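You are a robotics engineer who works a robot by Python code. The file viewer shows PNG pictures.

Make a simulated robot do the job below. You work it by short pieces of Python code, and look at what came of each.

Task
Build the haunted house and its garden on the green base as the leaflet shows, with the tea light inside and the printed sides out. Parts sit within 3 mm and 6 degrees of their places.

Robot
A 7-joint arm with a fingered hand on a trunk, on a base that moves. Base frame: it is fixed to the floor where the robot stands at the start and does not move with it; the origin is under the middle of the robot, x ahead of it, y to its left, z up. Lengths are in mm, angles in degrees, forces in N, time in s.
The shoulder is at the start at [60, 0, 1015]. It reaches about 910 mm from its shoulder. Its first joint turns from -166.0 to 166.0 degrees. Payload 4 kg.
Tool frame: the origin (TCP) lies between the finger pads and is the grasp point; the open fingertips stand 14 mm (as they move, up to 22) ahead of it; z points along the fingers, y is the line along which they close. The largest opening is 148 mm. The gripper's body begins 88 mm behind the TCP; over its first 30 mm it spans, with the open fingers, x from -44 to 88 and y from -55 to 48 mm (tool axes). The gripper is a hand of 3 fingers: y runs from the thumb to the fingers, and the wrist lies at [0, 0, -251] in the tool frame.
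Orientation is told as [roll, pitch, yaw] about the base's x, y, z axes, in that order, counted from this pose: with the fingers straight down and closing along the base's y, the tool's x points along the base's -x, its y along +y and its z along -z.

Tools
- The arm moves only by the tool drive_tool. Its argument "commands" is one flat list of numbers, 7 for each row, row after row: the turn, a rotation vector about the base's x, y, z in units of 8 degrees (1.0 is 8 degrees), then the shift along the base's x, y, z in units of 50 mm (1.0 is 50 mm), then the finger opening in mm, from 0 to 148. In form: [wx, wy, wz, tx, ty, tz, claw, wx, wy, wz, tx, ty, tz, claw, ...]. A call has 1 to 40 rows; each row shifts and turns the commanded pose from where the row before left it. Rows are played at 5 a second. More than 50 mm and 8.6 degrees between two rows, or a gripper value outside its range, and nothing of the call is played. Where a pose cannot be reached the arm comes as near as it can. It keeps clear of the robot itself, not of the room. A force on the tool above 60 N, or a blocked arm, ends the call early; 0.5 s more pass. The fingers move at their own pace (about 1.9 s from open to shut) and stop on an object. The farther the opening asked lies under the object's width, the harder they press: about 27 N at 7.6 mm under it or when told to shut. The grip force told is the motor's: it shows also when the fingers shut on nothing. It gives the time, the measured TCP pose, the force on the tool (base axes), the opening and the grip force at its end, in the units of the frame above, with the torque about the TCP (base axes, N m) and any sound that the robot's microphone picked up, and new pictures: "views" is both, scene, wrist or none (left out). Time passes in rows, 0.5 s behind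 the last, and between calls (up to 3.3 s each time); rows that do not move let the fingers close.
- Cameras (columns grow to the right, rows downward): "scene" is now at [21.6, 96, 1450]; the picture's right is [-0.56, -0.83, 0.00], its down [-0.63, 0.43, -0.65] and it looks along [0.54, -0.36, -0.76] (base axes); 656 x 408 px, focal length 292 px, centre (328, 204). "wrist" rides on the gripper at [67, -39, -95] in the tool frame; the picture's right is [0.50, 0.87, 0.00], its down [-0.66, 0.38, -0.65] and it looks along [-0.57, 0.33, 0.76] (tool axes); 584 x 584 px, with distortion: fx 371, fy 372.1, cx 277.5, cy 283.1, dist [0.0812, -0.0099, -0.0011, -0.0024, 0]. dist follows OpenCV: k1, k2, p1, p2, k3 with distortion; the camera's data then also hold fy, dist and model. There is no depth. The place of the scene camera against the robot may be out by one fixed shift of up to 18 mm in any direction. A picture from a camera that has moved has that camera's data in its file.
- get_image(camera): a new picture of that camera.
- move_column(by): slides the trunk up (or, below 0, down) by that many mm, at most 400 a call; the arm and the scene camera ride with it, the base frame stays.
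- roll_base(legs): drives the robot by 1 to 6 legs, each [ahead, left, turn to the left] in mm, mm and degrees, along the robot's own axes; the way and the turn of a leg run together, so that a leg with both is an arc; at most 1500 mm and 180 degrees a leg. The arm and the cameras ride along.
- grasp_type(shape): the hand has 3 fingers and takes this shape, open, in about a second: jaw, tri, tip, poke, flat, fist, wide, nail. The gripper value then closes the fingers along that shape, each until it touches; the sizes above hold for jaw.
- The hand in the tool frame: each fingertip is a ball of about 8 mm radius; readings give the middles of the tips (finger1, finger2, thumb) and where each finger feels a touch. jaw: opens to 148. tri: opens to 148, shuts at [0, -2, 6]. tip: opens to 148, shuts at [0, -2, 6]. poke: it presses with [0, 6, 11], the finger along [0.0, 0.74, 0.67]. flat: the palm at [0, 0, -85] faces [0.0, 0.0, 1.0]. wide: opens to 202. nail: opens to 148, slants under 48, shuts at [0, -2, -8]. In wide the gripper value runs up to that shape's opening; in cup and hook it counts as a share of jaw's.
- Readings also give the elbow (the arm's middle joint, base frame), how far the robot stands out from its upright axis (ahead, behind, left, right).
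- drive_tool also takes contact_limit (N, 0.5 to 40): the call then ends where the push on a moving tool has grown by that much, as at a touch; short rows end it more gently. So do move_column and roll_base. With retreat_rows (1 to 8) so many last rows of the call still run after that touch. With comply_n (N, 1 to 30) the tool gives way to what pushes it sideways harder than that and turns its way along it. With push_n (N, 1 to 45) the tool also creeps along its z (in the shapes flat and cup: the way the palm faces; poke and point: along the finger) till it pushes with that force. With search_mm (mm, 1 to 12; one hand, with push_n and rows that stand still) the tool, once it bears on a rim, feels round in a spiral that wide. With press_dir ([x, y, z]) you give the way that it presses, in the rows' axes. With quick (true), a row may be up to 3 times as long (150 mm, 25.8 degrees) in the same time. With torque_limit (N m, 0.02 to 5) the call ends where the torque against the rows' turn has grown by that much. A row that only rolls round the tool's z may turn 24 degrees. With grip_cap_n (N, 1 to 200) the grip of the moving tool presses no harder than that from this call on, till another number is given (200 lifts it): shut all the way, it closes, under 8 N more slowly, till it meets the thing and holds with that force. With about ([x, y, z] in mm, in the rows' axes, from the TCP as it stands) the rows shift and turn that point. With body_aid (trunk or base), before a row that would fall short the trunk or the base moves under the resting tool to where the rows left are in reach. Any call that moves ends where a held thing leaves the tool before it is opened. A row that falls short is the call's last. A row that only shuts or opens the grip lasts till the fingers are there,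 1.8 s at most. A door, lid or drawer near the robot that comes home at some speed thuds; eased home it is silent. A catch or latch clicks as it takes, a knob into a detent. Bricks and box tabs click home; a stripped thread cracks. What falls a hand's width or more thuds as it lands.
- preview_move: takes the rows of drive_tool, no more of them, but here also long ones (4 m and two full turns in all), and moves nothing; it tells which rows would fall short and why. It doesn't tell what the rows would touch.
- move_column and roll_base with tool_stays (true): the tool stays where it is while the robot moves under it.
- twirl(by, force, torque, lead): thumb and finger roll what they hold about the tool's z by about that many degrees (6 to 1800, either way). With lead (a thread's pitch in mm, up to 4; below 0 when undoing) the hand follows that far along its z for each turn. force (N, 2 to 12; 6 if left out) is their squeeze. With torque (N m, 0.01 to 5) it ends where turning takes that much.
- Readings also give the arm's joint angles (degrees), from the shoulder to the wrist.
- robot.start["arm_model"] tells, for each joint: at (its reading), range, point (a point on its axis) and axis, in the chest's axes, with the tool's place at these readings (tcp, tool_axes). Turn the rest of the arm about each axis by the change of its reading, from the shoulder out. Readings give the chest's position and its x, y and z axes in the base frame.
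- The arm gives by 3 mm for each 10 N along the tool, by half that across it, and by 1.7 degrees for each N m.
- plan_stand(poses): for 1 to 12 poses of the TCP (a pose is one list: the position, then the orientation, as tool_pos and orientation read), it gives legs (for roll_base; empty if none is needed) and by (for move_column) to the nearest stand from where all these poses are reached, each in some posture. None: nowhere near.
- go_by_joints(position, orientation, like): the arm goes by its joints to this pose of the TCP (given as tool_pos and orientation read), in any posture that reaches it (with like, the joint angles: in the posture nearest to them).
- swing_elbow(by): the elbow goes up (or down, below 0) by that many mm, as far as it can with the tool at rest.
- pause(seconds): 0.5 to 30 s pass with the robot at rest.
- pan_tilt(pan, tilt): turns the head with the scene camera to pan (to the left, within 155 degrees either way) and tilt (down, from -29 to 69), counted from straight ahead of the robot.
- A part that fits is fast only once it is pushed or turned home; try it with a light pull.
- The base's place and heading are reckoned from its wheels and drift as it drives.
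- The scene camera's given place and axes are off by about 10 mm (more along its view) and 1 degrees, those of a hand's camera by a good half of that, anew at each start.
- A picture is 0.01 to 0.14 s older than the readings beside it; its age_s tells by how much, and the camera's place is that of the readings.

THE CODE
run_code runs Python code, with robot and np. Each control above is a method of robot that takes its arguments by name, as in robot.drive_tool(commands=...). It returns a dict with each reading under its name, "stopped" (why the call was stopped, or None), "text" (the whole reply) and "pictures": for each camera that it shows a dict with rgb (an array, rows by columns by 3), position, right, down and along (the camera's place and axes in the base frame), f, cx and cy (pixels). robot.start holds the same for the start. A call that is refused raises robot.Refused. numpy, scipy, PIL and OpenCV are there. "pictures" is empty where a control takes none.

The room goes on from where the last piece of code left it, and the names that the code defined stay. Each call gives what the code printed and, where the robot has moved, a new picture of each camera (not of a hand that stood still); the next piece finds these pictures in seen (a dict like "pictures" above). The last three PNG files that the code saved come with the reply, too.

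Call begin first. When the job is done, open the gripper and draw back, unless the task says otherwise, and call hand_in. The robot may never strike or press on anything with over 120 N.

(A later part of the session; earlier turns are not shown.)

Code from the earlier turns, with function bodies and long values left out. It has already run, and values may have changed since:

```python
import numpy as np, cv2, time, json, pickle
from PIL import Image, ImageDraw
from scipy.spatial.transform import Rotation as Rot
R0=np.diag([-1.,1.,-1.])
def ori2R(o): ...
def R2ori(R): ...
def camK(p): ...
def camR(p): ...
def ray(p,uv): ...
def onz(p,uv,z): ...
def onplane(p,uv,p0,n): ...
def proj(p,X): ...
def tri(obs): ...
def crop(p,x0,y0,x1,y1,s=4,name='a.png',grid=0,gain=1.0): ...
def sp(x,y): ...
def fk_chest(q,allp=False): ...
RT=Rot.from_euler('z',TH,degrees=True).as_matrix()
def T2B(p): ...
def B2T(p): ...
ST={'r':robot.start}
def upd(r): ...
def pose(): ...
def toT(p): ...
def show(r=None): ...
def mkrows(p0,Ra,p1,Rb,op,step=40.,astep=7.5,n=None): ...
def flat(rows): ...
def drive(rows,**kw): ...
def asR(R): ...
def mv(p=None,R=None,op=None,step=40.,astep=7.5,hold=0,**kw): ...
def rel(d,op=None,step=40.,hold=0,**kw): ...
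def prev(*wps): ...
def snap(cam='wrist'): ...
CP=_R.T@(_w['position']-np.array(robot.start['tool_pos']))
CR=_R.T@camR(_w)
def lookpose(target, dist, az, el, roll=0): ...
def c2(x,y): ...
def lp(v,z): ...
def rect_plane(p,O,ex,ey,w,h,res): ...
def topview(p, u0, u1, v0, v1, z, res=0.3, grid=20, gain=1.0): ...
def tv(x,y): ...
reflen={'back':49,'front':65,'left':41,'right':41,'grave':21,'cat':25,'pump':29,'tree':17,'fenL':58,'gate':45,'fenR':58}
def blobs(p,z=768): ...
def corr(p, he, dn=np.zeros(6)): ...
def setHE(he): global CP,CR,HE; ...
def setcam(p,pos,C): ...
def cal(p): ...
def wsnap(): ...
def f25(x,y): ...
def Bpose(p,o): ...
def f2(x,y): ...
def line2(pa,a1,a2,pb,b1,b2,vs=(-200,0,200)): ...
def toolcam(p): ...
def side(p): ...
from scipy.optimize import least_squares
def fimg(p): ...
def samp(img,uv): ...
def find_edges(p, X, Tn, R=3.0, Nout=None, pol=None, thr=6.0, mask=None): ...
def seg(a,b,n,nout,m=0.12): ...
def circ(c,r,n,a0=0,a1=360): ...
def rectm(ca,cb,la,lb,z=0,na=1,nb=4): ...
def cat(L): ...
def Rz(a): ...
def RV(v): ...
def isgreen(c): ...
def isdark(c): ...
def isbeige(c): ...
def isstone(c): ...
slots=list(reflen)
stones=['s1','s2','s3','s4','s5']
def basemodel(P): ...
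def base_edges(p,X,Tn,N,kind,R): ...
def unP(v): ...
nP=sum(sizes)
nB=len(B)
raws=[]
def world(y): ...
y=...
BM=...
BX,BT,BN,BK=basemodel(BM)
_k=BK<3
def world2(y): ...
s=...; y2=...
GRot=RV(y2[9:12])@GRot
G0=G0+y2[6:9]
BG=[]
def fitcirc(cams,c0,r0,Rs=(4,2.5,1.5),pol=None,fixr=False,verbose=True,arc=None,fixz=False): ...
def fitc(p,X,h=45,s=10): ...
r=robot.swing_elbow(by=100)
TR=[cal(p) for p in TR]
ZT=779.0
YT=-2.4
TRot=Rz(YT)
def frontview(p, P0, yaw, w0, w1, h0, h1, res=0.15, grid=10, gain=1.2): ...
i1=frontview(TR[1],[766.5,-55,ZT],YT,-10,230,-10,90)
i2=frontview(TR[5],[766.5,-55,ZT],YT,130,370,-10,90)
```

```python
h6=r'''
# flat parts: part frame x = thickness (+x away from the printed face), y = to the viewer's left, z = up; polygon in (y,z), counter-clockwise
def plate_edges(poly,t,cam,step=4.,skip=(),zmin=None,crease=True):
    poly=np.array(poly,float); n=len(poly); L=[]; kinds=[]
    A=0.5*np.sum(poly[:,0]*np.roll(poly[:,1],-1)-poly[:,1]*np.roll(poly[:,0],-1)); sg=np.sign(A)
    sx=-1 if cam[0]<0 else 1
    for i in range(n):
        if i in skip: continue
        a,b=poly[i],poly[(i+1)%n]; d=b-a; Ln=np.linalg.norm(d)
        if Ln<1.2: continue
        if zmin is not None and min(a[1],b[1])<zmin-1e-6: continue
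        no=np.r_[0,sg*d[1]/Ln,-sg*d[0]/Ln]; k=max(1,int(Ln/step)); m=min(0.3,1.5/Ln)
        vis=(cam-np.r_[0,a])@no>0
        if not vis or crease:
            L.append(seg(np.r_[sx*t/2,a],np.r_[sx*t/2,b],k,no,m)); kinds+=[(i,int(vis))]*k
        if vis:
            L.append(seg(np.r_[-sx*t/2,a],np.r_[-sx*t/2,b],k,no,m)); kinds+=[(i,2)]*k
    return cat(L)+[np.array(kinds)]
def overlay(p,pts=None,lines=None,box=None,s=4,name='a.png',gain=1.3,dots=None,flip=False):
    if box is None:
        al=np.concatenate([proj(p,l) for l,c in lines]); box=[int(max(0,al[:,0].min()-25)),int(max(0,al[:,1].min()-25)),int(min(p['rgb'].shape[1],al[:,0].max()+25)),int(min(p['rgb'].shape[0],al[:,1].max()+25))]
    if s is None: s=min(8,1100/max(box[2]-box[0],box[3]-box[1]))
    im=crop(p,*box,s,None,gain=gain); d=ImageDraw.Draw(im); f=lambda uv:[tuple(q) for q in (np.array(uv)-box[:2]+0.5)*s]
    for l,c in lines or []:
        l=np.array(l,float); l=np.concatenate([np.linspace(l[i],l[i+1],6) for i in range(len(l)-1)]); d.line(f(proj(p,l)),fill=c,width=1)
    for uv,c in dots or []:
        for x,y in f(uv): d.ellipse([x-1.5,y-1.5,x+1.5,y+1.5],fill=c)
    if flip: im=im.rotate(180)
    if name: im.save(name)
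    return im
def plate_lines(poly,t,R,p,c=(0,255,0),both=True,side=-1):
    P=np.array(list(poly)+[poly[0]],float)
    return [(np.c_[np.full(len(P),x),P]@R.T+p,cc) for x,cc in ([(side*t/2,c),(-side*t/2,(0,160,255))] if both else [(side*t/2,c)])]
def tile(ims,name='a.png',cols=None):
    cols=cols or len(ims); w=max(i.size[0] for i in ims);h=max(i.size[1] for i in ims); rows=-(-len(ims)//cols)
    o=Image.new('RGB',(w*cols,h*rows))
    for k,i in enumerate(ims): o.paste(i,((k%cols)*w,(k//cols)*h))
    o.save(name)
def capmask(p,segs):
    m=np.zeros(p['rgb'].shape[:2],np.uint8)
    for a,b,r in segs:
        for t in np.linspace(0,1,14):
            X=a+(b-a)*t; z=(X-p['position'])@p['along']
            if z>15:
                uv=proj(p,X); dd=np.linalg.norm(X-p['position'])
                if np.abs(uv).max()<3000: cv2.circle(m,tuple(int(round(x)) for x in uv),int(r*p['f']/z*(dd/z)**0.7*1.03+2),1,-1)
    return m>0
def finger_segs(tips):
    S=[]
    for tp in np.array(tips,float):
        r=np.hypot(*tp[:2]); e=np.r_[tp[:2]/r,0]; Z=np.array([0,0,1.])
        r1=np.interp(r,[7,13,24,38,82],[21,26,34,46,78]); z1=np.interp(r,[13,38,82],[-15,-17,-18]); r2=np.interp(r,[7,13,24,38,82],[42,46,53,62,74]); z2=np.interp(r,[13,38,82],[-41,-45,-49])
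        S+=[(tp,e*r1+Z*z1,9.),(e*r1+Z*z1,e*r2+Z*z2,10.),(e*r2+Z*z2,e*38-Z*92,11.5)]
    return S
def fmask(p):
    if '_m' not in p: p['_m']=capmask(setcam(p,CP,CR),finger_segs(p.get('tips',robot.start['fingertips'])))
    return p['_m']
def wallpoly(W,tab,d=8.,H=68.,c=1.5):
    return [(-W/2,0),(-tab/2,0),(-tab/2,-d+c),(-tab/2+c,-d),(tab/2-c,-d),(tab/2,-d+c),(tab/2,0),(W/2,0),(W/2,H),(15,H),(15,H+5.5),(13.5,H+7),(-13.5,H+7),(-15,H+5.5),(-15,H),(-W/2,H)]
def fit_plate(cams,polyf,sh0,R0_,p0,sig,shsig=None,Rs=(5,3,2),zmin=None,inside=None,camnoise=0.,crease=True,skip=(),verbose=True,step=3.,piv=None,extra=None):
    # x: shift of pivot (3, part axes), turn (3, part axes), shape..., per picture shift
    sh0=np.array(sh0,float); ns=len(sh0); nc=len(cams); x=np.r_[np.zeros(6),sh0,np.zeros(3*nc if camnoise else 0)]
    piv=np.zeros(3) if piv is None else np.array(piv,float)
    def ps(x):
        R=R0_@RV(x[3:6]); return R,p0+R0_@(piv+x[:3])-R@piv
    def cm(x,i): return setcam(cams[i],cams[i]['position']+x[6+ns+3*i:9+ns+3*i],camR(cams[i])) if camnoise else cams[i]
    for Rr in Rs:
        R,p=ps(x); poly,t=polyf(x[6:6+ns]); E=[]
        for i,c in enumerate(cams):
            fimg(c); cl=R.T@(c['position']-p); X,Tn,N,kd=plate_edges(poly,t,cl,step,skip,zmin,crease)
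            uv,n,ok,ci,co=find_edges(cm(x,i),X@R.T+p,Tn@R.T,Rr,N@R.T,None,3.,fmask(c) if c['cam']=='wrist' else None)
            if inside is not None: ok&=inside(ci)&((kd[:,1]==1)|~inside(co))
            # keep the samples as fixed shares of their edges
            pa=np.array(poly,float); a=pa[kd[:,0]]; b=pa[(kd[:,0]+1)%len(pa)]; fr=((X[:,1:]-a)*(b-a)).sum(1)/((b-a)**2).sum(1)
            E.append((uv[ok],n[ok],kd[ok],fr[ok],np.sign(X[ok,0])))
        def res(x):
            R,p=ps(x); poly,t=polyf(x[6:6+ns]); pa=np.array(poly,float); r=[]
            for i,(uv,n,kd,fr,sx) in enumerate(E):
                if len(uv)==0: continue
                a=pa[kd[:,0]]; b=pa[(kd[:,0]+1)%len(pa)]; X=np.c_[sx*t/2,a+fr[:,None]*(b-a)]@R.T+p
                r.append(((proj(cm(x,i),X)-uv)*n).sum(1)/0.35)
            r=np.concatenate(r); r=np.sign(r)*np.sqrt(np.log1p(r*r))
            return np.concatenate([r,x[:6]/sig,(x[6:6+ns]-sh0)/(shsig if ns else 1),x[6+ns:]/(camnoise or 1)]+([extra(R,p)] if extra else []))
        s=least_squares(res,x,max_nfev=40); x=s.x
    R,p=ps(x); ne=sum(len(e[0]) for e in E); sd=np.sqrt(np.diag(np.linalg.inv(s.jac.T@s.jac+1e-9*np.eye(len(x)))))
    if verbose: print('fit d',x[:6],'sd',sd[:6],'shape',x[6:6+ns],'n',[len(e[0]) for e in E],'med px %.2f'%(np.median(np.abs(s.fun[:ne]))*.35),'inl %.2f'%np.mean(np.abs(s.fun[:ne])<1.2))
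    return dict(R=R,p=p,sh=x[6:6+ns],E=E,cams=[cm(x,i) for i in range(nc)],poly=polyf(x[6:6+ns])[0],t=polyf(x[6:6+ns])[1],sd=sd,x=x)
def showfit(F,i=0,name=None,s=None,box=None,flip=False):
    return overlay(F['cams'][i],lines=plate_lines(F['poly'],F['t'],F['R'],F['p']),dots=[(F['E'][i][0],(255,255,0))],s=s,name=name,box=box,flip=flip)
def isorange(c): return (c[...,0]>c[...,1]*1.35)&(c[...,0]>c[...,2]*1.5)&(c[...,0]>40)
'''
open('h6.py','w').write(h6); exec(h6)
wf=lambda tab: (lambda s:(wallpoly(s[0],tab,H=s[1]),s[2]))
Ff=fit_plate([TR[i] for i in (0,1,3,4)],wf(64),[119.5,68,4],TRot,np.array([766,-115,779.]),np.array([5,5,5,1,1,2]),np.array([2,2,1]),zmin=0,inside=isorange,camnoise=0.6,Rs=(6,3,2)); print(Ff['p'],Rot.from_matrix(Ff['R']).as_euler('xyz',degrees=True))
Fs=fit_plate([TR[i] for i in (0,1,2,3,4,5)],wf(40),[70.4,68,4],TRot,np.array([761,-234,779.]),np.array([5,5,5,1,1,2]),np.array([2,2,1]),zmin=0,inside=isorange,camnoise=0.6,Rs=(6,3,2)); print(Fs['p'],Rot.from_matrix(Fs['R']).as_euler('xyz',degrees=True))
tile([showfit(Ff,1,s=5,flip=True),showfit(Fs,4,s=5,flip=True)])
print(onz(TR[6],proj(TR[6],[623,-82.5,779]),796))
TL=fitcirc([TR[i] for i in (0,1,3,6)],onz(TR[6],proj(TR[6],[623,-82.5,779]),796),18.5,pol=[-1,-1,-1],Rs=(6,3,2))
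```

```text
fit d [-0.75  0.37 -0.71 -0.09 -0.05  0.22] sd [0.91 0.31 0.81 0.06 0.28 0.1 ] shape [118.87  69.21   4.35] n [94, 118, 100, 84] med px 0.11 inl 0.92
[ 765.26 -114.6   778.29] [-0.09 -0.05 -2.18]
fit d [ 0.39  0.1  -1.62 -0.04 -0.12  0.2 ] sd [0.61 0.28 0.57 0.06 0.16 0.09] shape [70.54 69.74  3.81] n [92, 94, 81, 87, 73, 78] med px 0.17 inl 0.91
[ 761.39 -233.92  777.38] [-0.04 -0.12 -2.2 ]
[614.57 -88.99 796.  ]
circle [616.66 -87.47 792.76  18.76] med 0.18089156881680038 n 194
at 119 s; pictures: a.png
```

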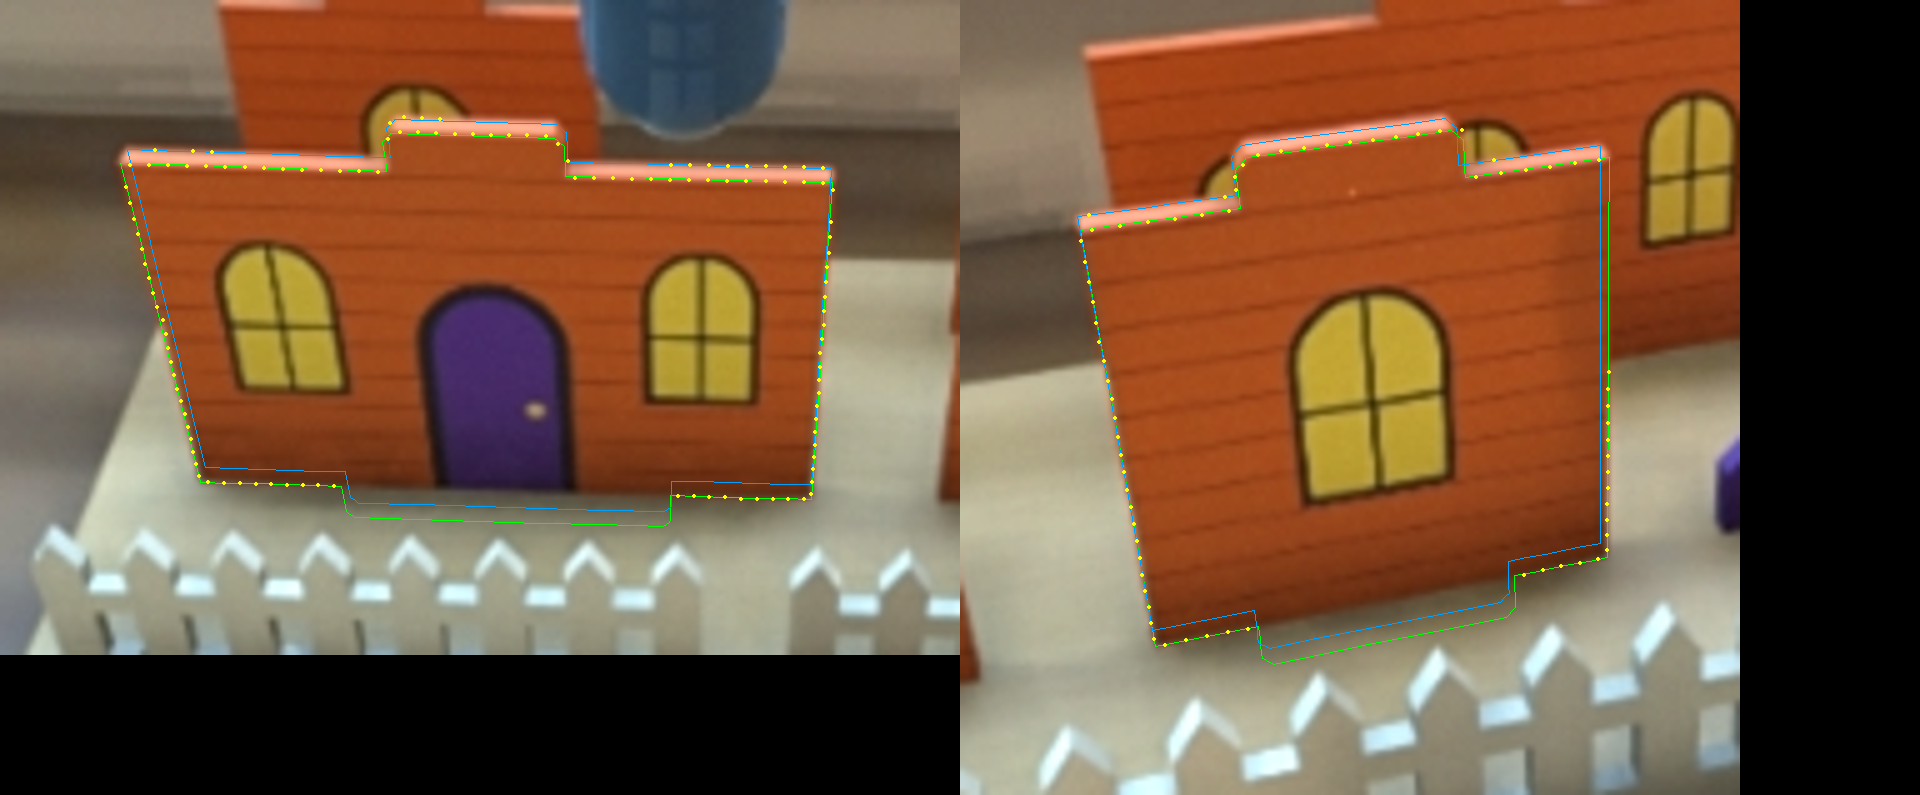

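```python
ZT=777.5; YT=-2.2; TRot=Rz(YT)
Pg=onz(TR[6],proj(TR[6],[653.3,-114.3,779]),ZT); print(Pg)
i1=frontview(TR[1],Pg,YT,-70,120,-5,60,0.12,5); 
Pf=onz(TR[6],proj(TR[6],[705.3,-167.7,779]),ZT); print(Pf)
i2=frontview(TR[4],Pf,YT,-5,185+15,-5,70,0.12,5)
tile([i1,i2],cols=1)
```

```text
[ 654.23 -113.92  777.5 ]
[ 706.54 -167.64  777.5 ]
at 119 s; pictures: a.png
```

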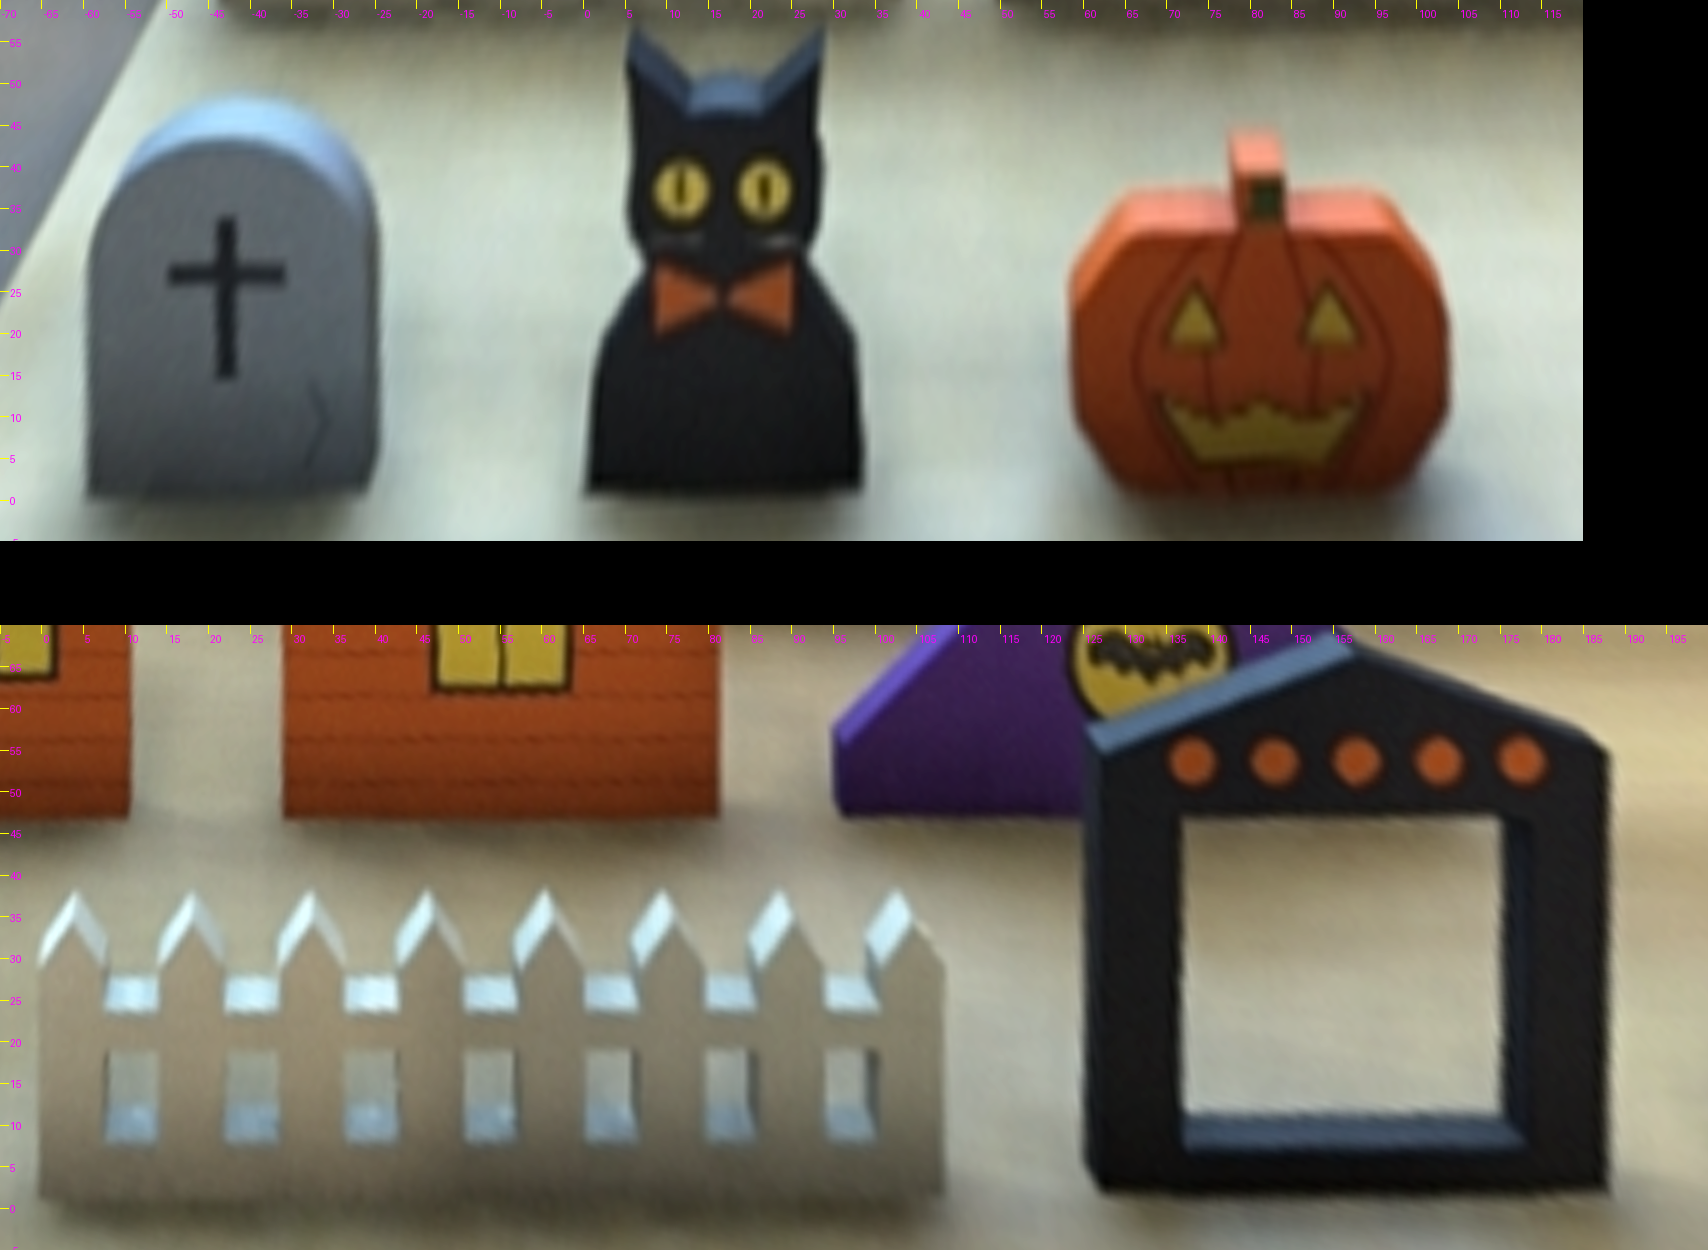

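```python
h7=r'''
OB={}
def addbox(n,c,yaw,size): OB[n]=('b',np.array(c,float),Rz(yaw),np.array(size,float))   # c: middle of the foot
def addcyl(n,c,r,h): OB[n]=('c',np.array(c,float),r,h)
def sdf(o,X):
    if o[0]=='b':
        q=np.abs((X-o[1]-[0,0,o[3][2]/2])@o[2])-o[3]/2
    else:
        d=X-o[1]; q=np.c_[np.hypot(d[:,0],d[:,1])-o[2],np.abs(d[:,2]-o[3]/2)-o[3]/2]
    return np.linalg.norm(np.maximum(q,0),axis=1)+np.minimum(q.max(1),0)
def tipsfor(op):
    r=op/2+8; return np.array([[r*.866,r*.5,6],[-r*.866,r*.5,6],[0,-r,6]])
def handpts(op):
    P=[];Rr=[]
    for a,b,r in finger_segs(tipsfor(op)):
        P+=list(np.linspace(a,b,8)); Rr+=list(np.linspace(8 if r==9 else r-1,r-.5,8))
    for t in np.linspace(0,2*np.pi,12,endpoint=False):
        for z in(-100,-125): P.append([36*np.cos(t),36*np.sin(t),z]); Rr.append(14)
    for X,r in [([74,-45,-104],20),([85,-52,-115],20),([55,-33,-125],18),([0,0,-170],45),([0,0,-220],50)]: P.append(X);Rr.append(r)
    return np.array(P,float),np.array(Rr,float)
def clear(p,R,op,skip=(),k=3):
    P,Rr=handpts(op); X=P@asR(R).T+p
    return sorted([(round(float((sdf(o,X)-Rr).min()),1),n) for n,o in OB.items() if n not in skip])[:k]
FR={'R':RT.copy(),'t':np.zeros(3)}   # true table frame -> odometry frame
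def T2B(v): return np.array(v,float)@FR['R'].T
def B2T(v): return np.array(v,float)@FR['R']
def P2B(p): return T2B(p)+FR['t']
def B2P(p): return B2T(np.array(p,float)-FR['t'])
def pose():
    r=ST['r']; return B2P(r['tool_pos']), FR['R'].T@ori2R(r['orientation'])
def toT(p):
    q=dict(p); q['position']=B2P(p['position'])
    for k in('right','down','along'): q[k]=B2T(p[k])
    return q
def basepose():
    x,y,h=ST['r']['robot x, y, heading']; p=B2P([x,y,0]); return np.array([p[0],p[1],h-np.degrees(np.arctan2(FR['R'][1,0],FR['R'][0,0]))])
def show(r=None):
    r=r or ST['r']; p,R=pose()
    print('t',r['t'],'pos',p,'ori',R2ori(R),'F',B2T(r.get('mean force',r['force'])),'Tq',B2T(r['torque']),'open',r['opening'],'grip',r['finger_force'],'stop',r['stopped'],'q',r['joint angles'],*[(k,r[k]) for k in r if k in('sound','touch','touches','sounds')])
def wsnap():
    p=snap(); p['tips']=ST['r']['fingertips']; return cal(p)
def Bpose(p,o): return [float(x) for x in P2B(p)]+[float(x) for x in R2ori(FR['R']@asR(o))]
'''
open('h7.py','w').write(h7); exec(h7)
for n,c,s in [('grave',[658,-71],[4,35,42]),('cat',[655.6,-131],[4,33,53]),('pump',[653,-195],[4,45,38]),('fence1',[711,-99],[4,108,34]),('fence2',[706.5,-222],[4,108,34]),('gate',[702.5,-325],[4,61,65]),
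  ('gable1',[757,-337],[4,98,58]),('gable2',[698,-428],[4,98,58]),('front',[765.3,-114.6],[4,120,77]),('side1',[761.4,-234],[4,71,77]),('side2',[822,-97],[4,71,77]),('back',[815,-265],[4,120,77]),('tree',[808,-420],[4,55,110]),
  ('rail1',[544,-69],[90,6,8]),('rail2',[541,-146],[90,6,8])]: addbox(n,c+[ZT],YT,s)
addbox('ceil',[559,-223,ZT],-4.2,[132,95,5]); addbox('roof',[620,-367,ZT],-20,[75,115,75]); addbox('tray',[665,-255,ZT-12],YT,[385,460,12])
addcyl('light',[616.7,-87.5,ZT],19,16); addcyl('cap',[536,-103,ZT],29,22); addcyl('cone',[503,-345,ZT],25,55); addcyl('tubeO',[500,-440,ZT],25,80); addcyl('tubeP',[810,-360,ZT],19,50)
addbox('base',G0-[0,0,14],3.22,[230,330,14]); addbox('leaflet',[760,340,765],0,[200,430,40]); addbox('leaflet2',[800,340,765],0,[140,430,170])
for yaw in range(-150,-25,10): print(yaw,clear([616.7,-87.5,ZT+10.5+6],[0,0,yaw],46,skip=['light','tray']))
```

```text
-150 [(-10.0, 'grave'), (6.3, 'rail1'), (18.0, 'cat')]
-140 [(-10.2, 'grave'), (1.0, 'rail1'), (24.9, 'cat')]
-130 [(-10.1, 'grave'), (-3.4, 'rail1'), (27.5, 'rail2')]
-120 [(-8.6, 'grave'), (-5.3, 'rail1'), (22.1, 'cap')]
-110 [(-4.8, 'grave'), (-3.9, 'rail1'), (16.5, 'cap')]
-100 [(0.8, 'rail1'), (0.9, 'grave'), (7.9, 'cat')]
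-90 [(0.3, 'cat'), (6.1, 'rail1'), (8.7, 'grave')]
-80 [(-6.1, 'cat'), (8.0, 'cap'), (11.4, 'rail1')]
-70 [(-10.3, 'cat'), (8.8, 'cap'), (16.1, 'grave')]
-60 [(-6.5, 'cat'), (10.3, 'grave'), (11.5, 'cap')]
-50 [(2.1, 'cat'), (3.8, 'grave'), (15.6, 'cap')]
-40 [(-3.0, 'grave'), (10.3, 'cat'), (11.6, 'rail1')]
-30 [(-10.0, 'grave'), (6.3, 'rail1'), (18.0, 'cat')]
at 119 s; pictures: none, as the robot has not moved
```

```python
def Rt(yaw,tv=0,tu=0): return RV([tu,tv,0])@Rz(yaw)@R0
print(clear([616.7,-87.5,ZT+16.5],Rt(-95),46,skip=['light','tray']))
mv([600,-100,930],Rt(-95),op=46); 
mv([616.7,-87.5,850],Rt(-95),hold=2); show(); w1=wsnap()
mv([616.7,-87.5,825],Rt(-95),step=10,hold=2); show(); w2=wsnap()
x=fitcirc([w1,w2,TR[3],TR[6]],TL[:3],18.8,pol=[-1,-1,-1],Rs=(4,2))
x2=fitcirc([w1,w2],x[:3],18.8,pol=[-1,-1,-1],Rs=(3,2),fixz=True)
c=circ(x2[:3],x2[3],40)[0]; overlay(w2,lines=[(c,(255,0,0))],box=[130,100,440,400],s=3)
```

```text
[(3.5, 'rail1'), (3.8, 'cat'), (4.7, 'grave')]
t 121.8 pos [614.81 -89.3  848.5 ] ori [ -0.2  -0.1 -94.8] F [ 0.45 -0.16 -0.32] Tq [-0.01 -0.01  0.02] open 45.5 grip 0.1 stop None q [29.9, 49.9, 35.6, 74.7, -29.6, 64.7, 13.6]
t 123.1 pos [617.5  -87.19 825.3 ] ori [ -0.1   0.5 -95.4] F [ 0.26 -0.29 -0.16] Tq [ 0.02  0.03 -0.03] open 45.5 grip 0.1 stop None q [29.1, 52.1, 34.7, 74.8, -29.9, 62.3, 14.4]
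circle [616.58 -87.63 792.34  18.77] med 0.2687388874033767 n 191
circle [616.37 -87.75 792.34  18.84] med 0.4475442700400853 n 96
at 123 s; pictures: scene, wrist, a.png
```

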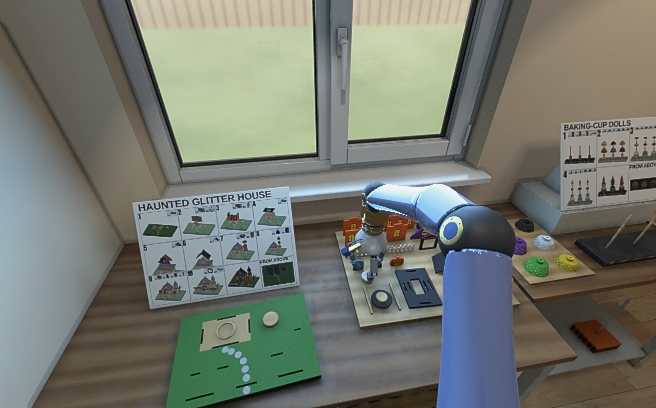

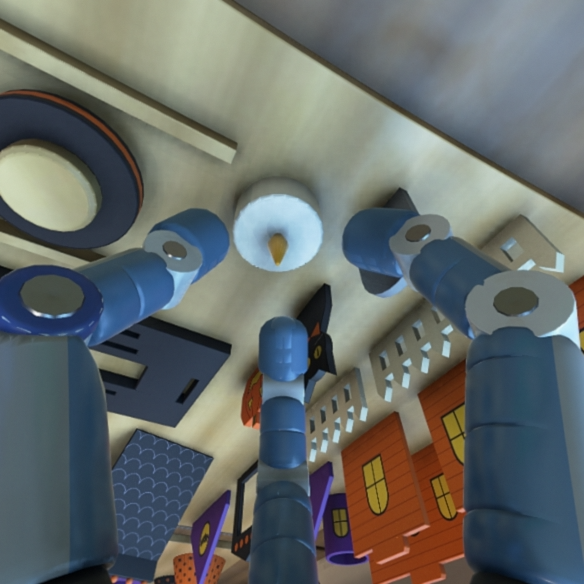

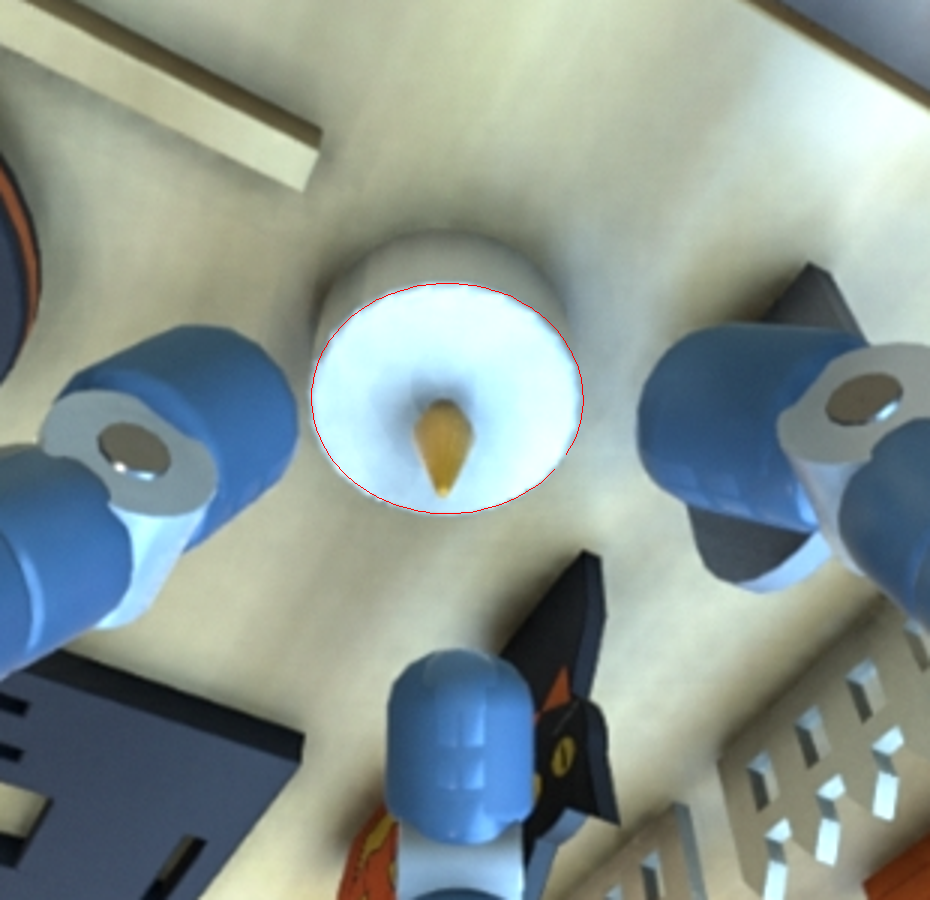

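```python
r=mv([616.5,-87.7,794.8],Rt(-95),step=5,contact_limit=3); show(); w3=wsnap()
if not r['stopped']:
    r=rel([0,0,0],op=25,hold=4,grip_cap_n=8); show(); print(r['text']); w4=wsnap()
    r=rel([0,0,25],step=5,hold=2); show(); w5=wsnap()
    tile([crop(w,150,150,420,400,2.2,None) for w in (w3,w4,w5)])
```

```text
t 125.0 pos [618.09 -86.29 793.6 ] ori [  0.3   0.  -94.8] F [ 0.38  0.38 -0.1 ] Tq [-0.03  0.01 -0.04] open 45.5 grip 0.1 stop None q [28.3, 54.2, 33.0, 76.4, -31.3, 58.3, 15.1]
t 126.8 pos [618.13 -86.38 793.7 ] ori [  0.3   0.  -94.8] F [ 0.04 -0.1  -0.09] Tq [-0.01 -0.    0.02] open 33.8 grip 7.6 stop None q [28.3, 54.2, 33.0, 76.4, -31.3, 58.2, 15.1] ('touch', [[15.9, 9.7, 6.4], [-16.0, 9.9, 5.6], [0.2, -17.8, 5.0]])
t: 126.8
tool_pos: [535.8, -320.1, 793.7]
orientation: [0.3, 0.0, -117.7]
force: [0.2, 0.4, 0.8]
mean force: [0.0, -0.11, -0.09]
torque: [-0.01, 0.0, 0.02]
opening: 33.8
finger_force: 7.6
shape: jaw
fingertips: [[21.0, 12.0, 5.4], [-21.6, 12.2, 5.9], [-0.1, -23.8, 5.2]]
touch: [[15.9, 9.7, 6.4], [-16.0, 9.9, 5.6], [0.2, -17.8, 5.0]]
joint angles: [28.3, 54.2, 33.0, 76.4, -31.3, 58.2, 15.1]
elbow: [254.3, -241.8, 1186.6]
joints allow a turn about the tool's z of: [210.0, -200.0]
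trunk travel left (down, up): [-450.0, 140.0]
robot x, y, heading: [0.3, 2.6, -23.0]
stands out: [666.0, 324.0, 324.0, 310.0]
chest position: [0.4, 1.2, 1015.9]
chest axes: [[0.9223, -0.3864, -0.0001], [0.3864, 0.9223, 0.0], [0.0001, 0.0, 1.0]]
head pan, tilt: [-10.0, 35.1]
t 128.3 pos [617.06 -86.94 818.8 ] ori [  0.4   0.1 -94.8] F [ 0.03 -0.16  0.41] Tq [-0.03 -0.01 -0.02] open 33.8 grip 8.6 stop None q [28.7, 51.9, 33.7, 75.8, -30.0, 60.9, 14.2] ('touch', [[16.0, 10.3, 5.9], [-16.4, 10.3, 5.3], [-0.2, -18.1, 5.9]])
at 128 s; pictures: scene, wrist, a.png
```

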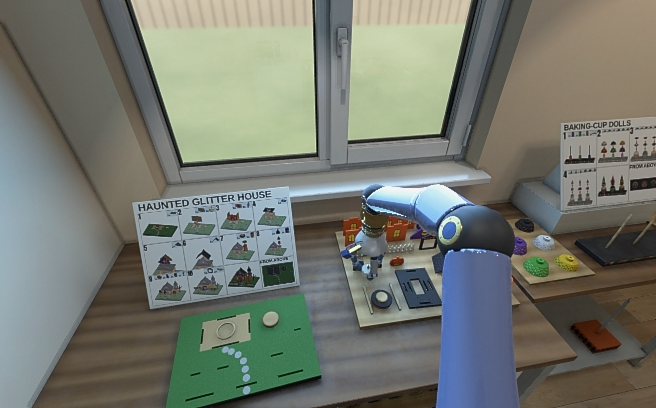

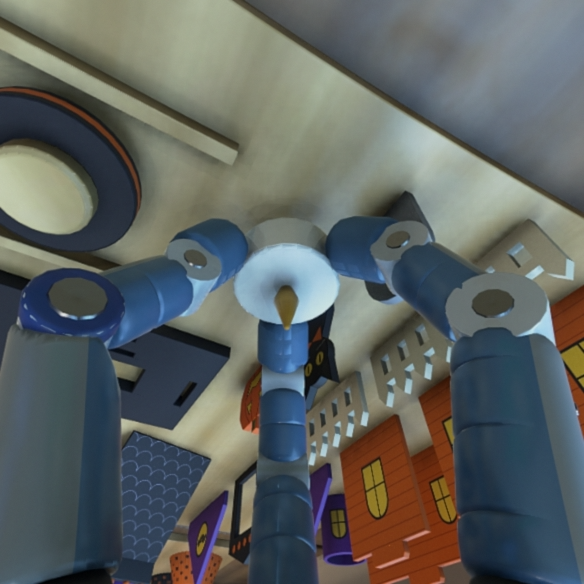

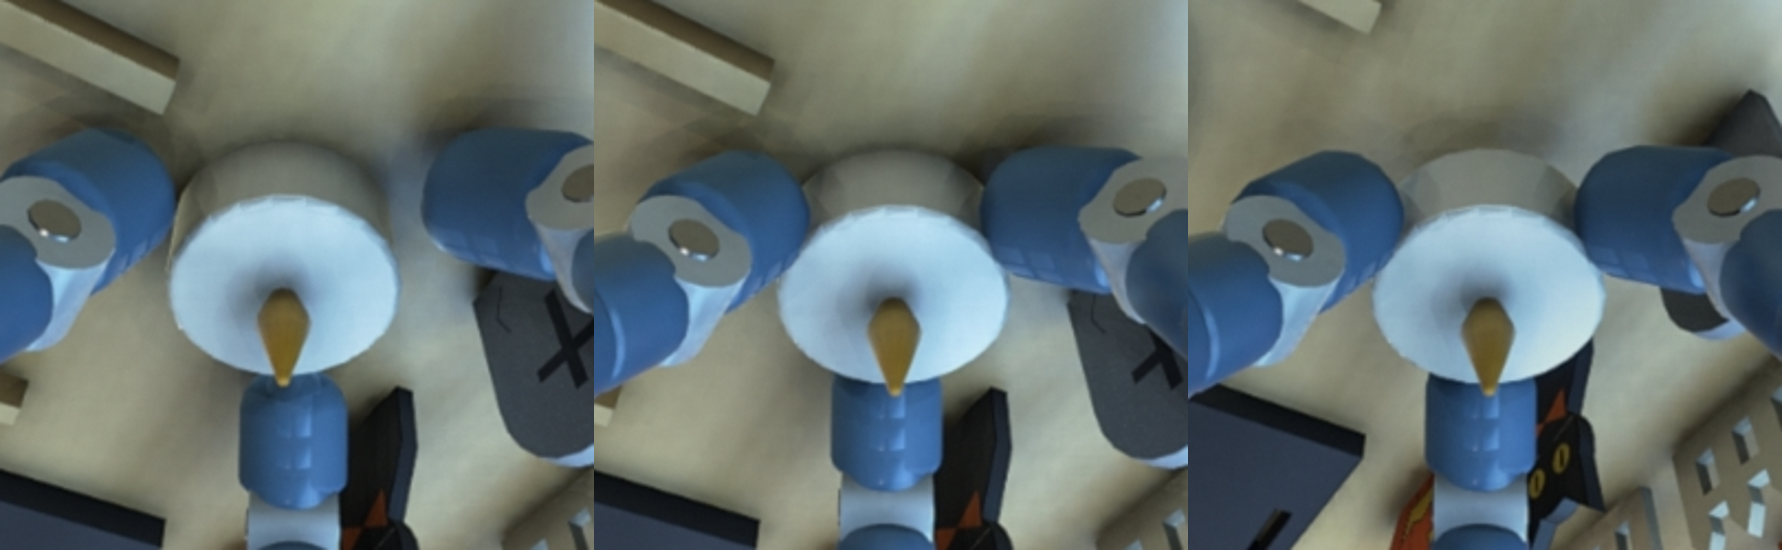

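```python
h8=r'''
USED=set()
def basepts():
    L=[];kind=[]
    for k in slots:
        if k in USED: continue
        a,b,la,lb=BM[k]; n=int(reflen[k]/3)
        e=rectm(a,b,la,lb,0,*( (n,1) if k in('left','right') else (1,n))); L+=e; kind+=[0]*sum(len(x[0]) for x in e)
    for k in stones+['s6','s7']:
        L.append(circ([BM[k][0],BM[k][1],0],BM[k][2],16)); kind+=[1]*16
    if not {'left','right','front','back'}<=USED:
        L+=rectm(*BM['floor'],0,16,24); kind+=[2]*80
    L+=rectm(*BM['edge'],0,30,44); kind+=[3]*148
    return cat(L)+[np.array(kind)]
def toG(p): return setcam(p,GRot.T@(p['position']-G0),GRot.T@camR(p))
def G2T(X): return np.array(X,float)@GRot.T+G0
def T2G(X): return (np.array(X,float)-G0)@GRot
def pertcam(c,x): return setcam(c,c['position']+x[:3],RV(x[3:6])@camR(c))
def regbase(p,coarse=0,verbose=True,Rs=(4,2.5,1.8),sig=(3,3,1.2,.15,.15,.5)):
    fimg(p); m=fmask(p); c0=toG(p); X,Tn,N,kind=basepts(); x=np.zeros(6)
    if coarse:
        best=(-1,)
        for yaw in ([0] if coarse<8 else [-1.5,0,1.5]):
          for dx in np.arange(-coarse,coarse+.1,1.5):
            for dy in np.arange(-coarse,coarse+.1,1.5):
                xx=np.array([dx,dy,0,0,0,yaw]); c=pertcam(c0,xx); f=lambda Y:p['_f'][tuple(np.clip(proj(c,Y).round().astype(int),0,583)[:,::-1].T)]
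                ci,co=f(X-N*1.3),f(X+N*1.3)
                sc=np.where(kind==0,isdark(ci)&(isgreen(co)|isbeige(co))&~isdark(co),np.where(kind==1,isstone(ci)&isgreen(co),np.where(kind==2,isbeige(ci)&isgreen(co),isgreen(ci)&~isgreen(co)))).sum()
                if sc>best[0]: best=(sc,xx)
        x=best[1].astype(float)
    sig=np.array(sig,float)*([4,4,1,1,1,4] if coarse else 1); w=np.where(kind==3,0.6,0.25)
    for R in Rs:
        c=pertcam(c0,x); uv,n,ok=base_edges(c,X,Tn,N,kind,R); q=np.clip(uv.round().astype(int),0,583); ok&=~m[q[:,1],q[:,0]]
        def res(x):
            r=((proj(pertcam(c0,x),X[ok])-uv[ok])*n[ok]).sum(1)/w[ok]
            return np.r_[np.sign(r)*np.sqrt(np.log1p(r*r)),x/sig]
        s=least_squares(res,x,max_nfev=40); x=s.x
    c=pertcam(c0,x); sd=np.sqrt(np.diag(np.linalg.inv(s.jac.T@s.jac)))
    c['tR']=camR(c)@CR.T; c['tp']=c['position']-c['tR']@CP; c['E']=uv[ok]; c['x']=x; c['kin']=p; c['sd']=sd
    if verbose: print('reg',x,'sd',sd,'n',[int((ok&(kind==k)).sum()) for k in range(4)],'med %.2f'%(np.median(np.abs(s.fun[:-6]))*.25))
    return c
'''
open('h8.py','w').write(h8); exec(h8)
s6=fitcirc(BG,[-11,35,0],8.1,pol=[-.7,-.35,-.7],fixz=True);s7=fitcirc(BG,[-4,49,0],8.1,pol=[-.7,-.35,-.7],fixz=True)
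BM['s6']=[s6[0],s6[1],8.1];BM['s7']=[s7[0],s7[1],8.1]
print('light in hand',fitcirc([toolcam(w5)],[0,0,2],18.8,pol=[-1,-1,-1],fixr=True))
rel([0,0,50]); mv(G2T([48,48,90]),Rt(-60)); mv(G2T([48,48,40]),Rt(-60),hold=2); show()
C=[]
for d in [0,0.3,0.3,0.3,0.3,-0.3,-0.3,-0.3,-0.3]:
    rel(GRot@[d,0,0],hold=2); w=wsnap(); c=regbase(w,verbose=len(C)==0); C.append(c); print(d,'vis',c['tp'],'read',T2G(pose()[0]),'pic',T2G(2*w['tp']-pose()[0]))
overlay(c,lines=[],dots=[(c['E'],(255,255,0))],box=[0,0,584,584],s=2)
```

```text
circle [-10.04  34.    -0.     8.05] med 0.07136156843925899 n 626
circle [-1.96 48.11  0.    8.05] med 0.07230516752093302 n 610
circle [-0.    0.52  0.16 18.8 ] med 0.2749239547538676 n 42
light in hand [-0.    0.52  0.16 18.8 ]
t 132.6 pos [518.31 317.73 819.9 ] ori [  0.4  -0.4 -59.8] F [ 0.44  0.3  -0.88] Tq [-0.02 -0.01  0.  ] open 33.5 grip 8.4 stop None q [-10.6, 53.2, 41.2, 77.9, -37.0, 62.2, 27.3] ('touch', [[16.0, 11.2, 5.9], [-15.9, 9.9, 7.3], [-0.6, -17.2, 5.0]])
reg [ 0.36 -0.17 -0.01  0.06  0.13  0.02] sd [0.12 0.15 0.08 0.06 0.05 0.02] n [75, 60, 20, 23] med 0.16
0 vis [45.88 48.7  40.37] read [45.29 48.47 40.29] pic [46.14 49.01 40.92]
0.3 vis [45.98 48.79 40.02] read [45.37 49.13 40.29] pic [46.29 49.18 40.52]
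0.3 vis [45.97 48.79 40.03] read [45.37 49.13 40.39] pic [46.3  49.18 40.52]
0.3 vis [45.85 47.87 39.72] read [46.22 47.95 40.09] pic [47.63 46.02 38.57]
0.3 vis [46.93 47.79 39.37] read [46.42 48.87 39.79] pic [47.79 47.24 39.35]
-0.3 vis [46.9  47.77 39.41] read [46.42 48.87 39.79] pic [47.72 47.2  39.47]
-0.3 vis [46.44 48.97 39.76] read [46.97 48.54 39.89] pic [46.24 48.08 40.19]
-0.3 vis [46.8  48.74 40.12] read [45.81 49.4  39.99] pic [47.28 48.41 39.58]
-0.3 vis [46.75 48.71 40.08] read [45.72 49.36 39.99] pic [47.27 48.4  39.57]
at 139 s; pictures: scene, wrist, a.png
```

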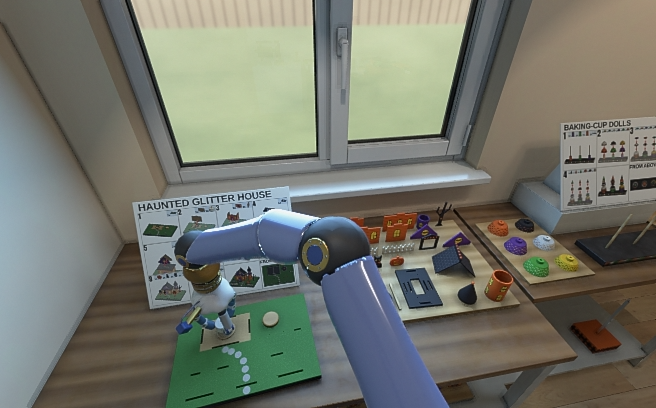

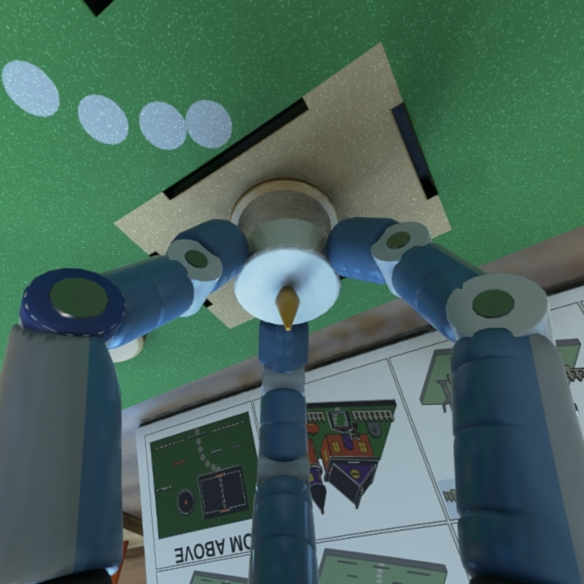

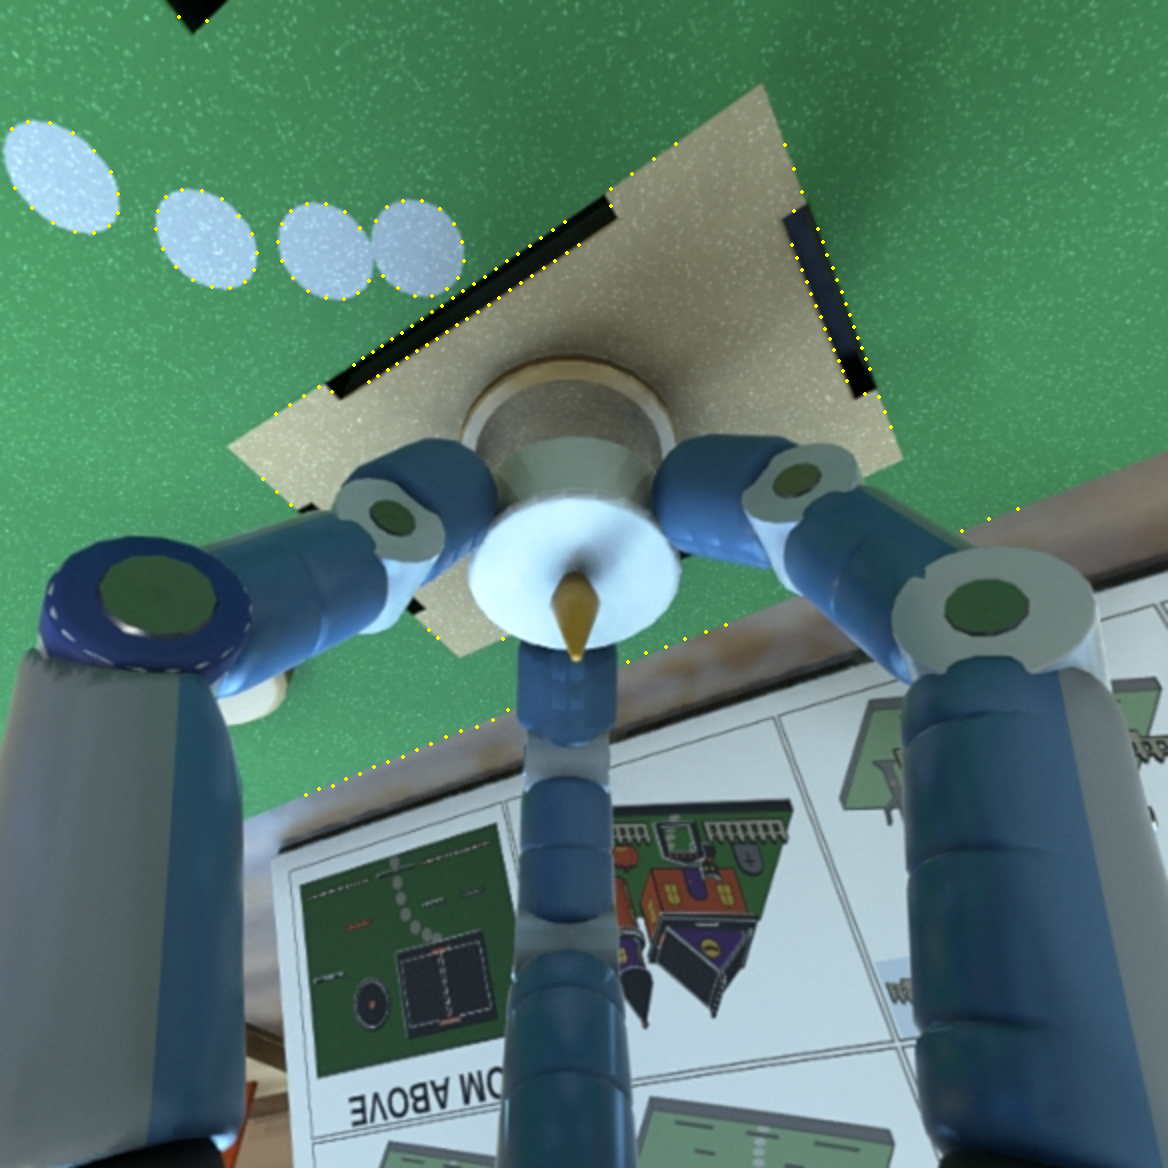

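```python
def vis(lbl=''):
    w=wsnap(); c=regbase(w,verbose=False); print(lbl,'vis',c['tp'],R2ori(c['tR']),'read',T2G(pose()[0]),ST['r']['joint angles'],ST['r']['chest position'],ST['r']['robot x, y, heading']); return c
for i in range(2): rel([0,0,0],hold=2); vis('still')
for i in range(3):
    for d in (-4,4): rel([0,0,d],hold=2); vis('z%+d'%d)
for i in range(2):
    for d in (3,-3): rel(GRot@[d,0,0],hold=2); vis('a%+d'%d)
for i in range(2):
    for d in (3,-3): rel(GRot@[d,0,0],step=0.3,hold=2); vis('slow a%+d'%d)
```

```text
still vis [46.73 48.7  40.08] [  0.3   -0.18 -62.91] read [45.72 49.36 39.99] [-10.7, 53.3, 41.1, 77.7, -37.0, 62.2, 27.2] [0.9, -0.6, 1014.0] [0.3, 2.6, -23.0]
still vis [46.74 48.7  40.08] [  0.29  -0.17 -62.9 ] read [45.72 49.36 39.99] [-10.7, 53.3, 41.1, 77.7, -37.0, 62.2, 27.2] [0.9, -0.6, 1014.0] [0.3, 2.6, -23.0]
z-4 vis [45.56 48.64 35.1 ] [  0.24  -0.23 -62.91] read [45.85 47.5  35.59] [-10.8, 53.6, 40.8, 78.2, -37.2, 61.5, 27.4] [0.9, -0.6, 1014.0] [0.3, 2.6, -23.0]
z+4 vis [45.8  48.71 39.12] [  0.29  -0.17 -62.92] read [46.09 48.33 39.59] [-10.7, 53.2, 41.0, 78.0, -37.0, 61.9, 27.3] [1.0, -0.6, 1014.0] [0.3, 2.6, -23.0]
z-4 vis [45.63 47.88 35.35] [  0.27  -0.22 -62.92] read [43.53 48.05 36.09] [-10.7, 53.5, 40.7, 78.3, -37.1, 61.4, 27.3] [1.0, -0.6, 1014.0] [0.3, 2.6, -23.0]
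z+4 vis [45.94 48.16 39.58] [  0.28  -0.2  -62.92] read [45.04 48.27 39.19] [-10.7, 53.1, 40.9, 78.1, -36.8, 61.9, 27.2] [0.9, -0.6, 1014.0] [0.3, 2.6, -23.0]
z-4 vis [45.73 47.25 35.97] [  0.26  -0.23 -62.92] read [45.83 46.96 35.69] [-10.6, 53.3, 40.7, 78.3, -37.0, 61.5, 27.2] [0.9, -0.6, 1014.0] [0.3, 2.6, -23.0]
z+4 vis [45.42 47.87 39.71] [  0.26  -0.17 -62.86] read [44.19 48.29 39.69] [-9.7, 53.6, 42.6, 78.2, -38.4, 62.5, 28.0] [0.9, -0.5, 1013.6] [0.3, 2.6, -23.0]
a+3 vis [48.34 48.36 39.5 ] [  0.28  -0.23 -62.92] read [48.12 49.16 40.49] [-10.0, 54.1, 42.5, 77.2, -38.4, 62.9, 27.7] [1.0, -0.6, 1013.6] [0.3, 2.6, -23.0]
a-3 vis [45.45 48.27 40.11] [  0.28  -0.23 -62.9 ] read [45.54 48.66 39.89] [-9.8, 53.6, 42.6, 78.1, -38.3, 62.5, 28.0] [0.9, -0.6, 1013.6] [0.3, 2.6, -23.0]
a+3 vis [49.16 47.62 40.51] [  0.25  -0.19 -62.92] read [49.76 48.15 40.39] [-9.9, 54.0, 42.5, 77.1, -38.2, 63.0, 27.5] [1.0, -0.6, 1013.6] [0.3, 2.6, -23.0]
a-3 vis [45.97 47.94 39.6 ] [  0.27  -0.18 -62.89] read [44.92 48.33 41.09] [-9.8, 53.6, 42.4, 78.2, -38.2, 62.4, 27.9] [0.9, -0.6, 1013.6] [0.3, 2.6, -23.0]
slow a+3 vis [48.83 47.58 39.43] [  0.27  -0.21 -62.9 ] read [47.74 47.86 39.59] [-9.9, 54.0, 42.3, 77.3, -38.2, 62.8, 27.5] [0.9, -0.6, 1013.6] [0.3, 2.6, -23.0]
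slow a-3 vis [46.15 48.23 39.6 ] [  0.26  -0.16 -62.91] read [45.42 47.24 40.89] [-10.0, 53.7, 42.3, 78.0, -38.1, 62.5, 27.8] [0.9, -0.6, 1013.6] [0.3, 2.6, -23.0]
slow a+3 vis [48.47 48.15 39.52] [  0.26  -0.18 -62.9 ] read [48.49 48.13 39.29] [-10.1, 53.9, 42.2, 77.3, -38.1, 62.7, 27.5] [0.9, -0.6, 1013.6] [0.3, 2.6, -23.0]
slow a-3 vis [46.49 48.4  40.46] [  0.28  -0.17 -62.91] read [46.18 48.36 40.59] [-10.0, 53.6, 42.3, 77.8, -38.0, 62.6, 27.7] [0.9, -0.6, 1013.6] [0.3, 2.6, -23.0]
at 158 s; pictures: scene, wrist
```

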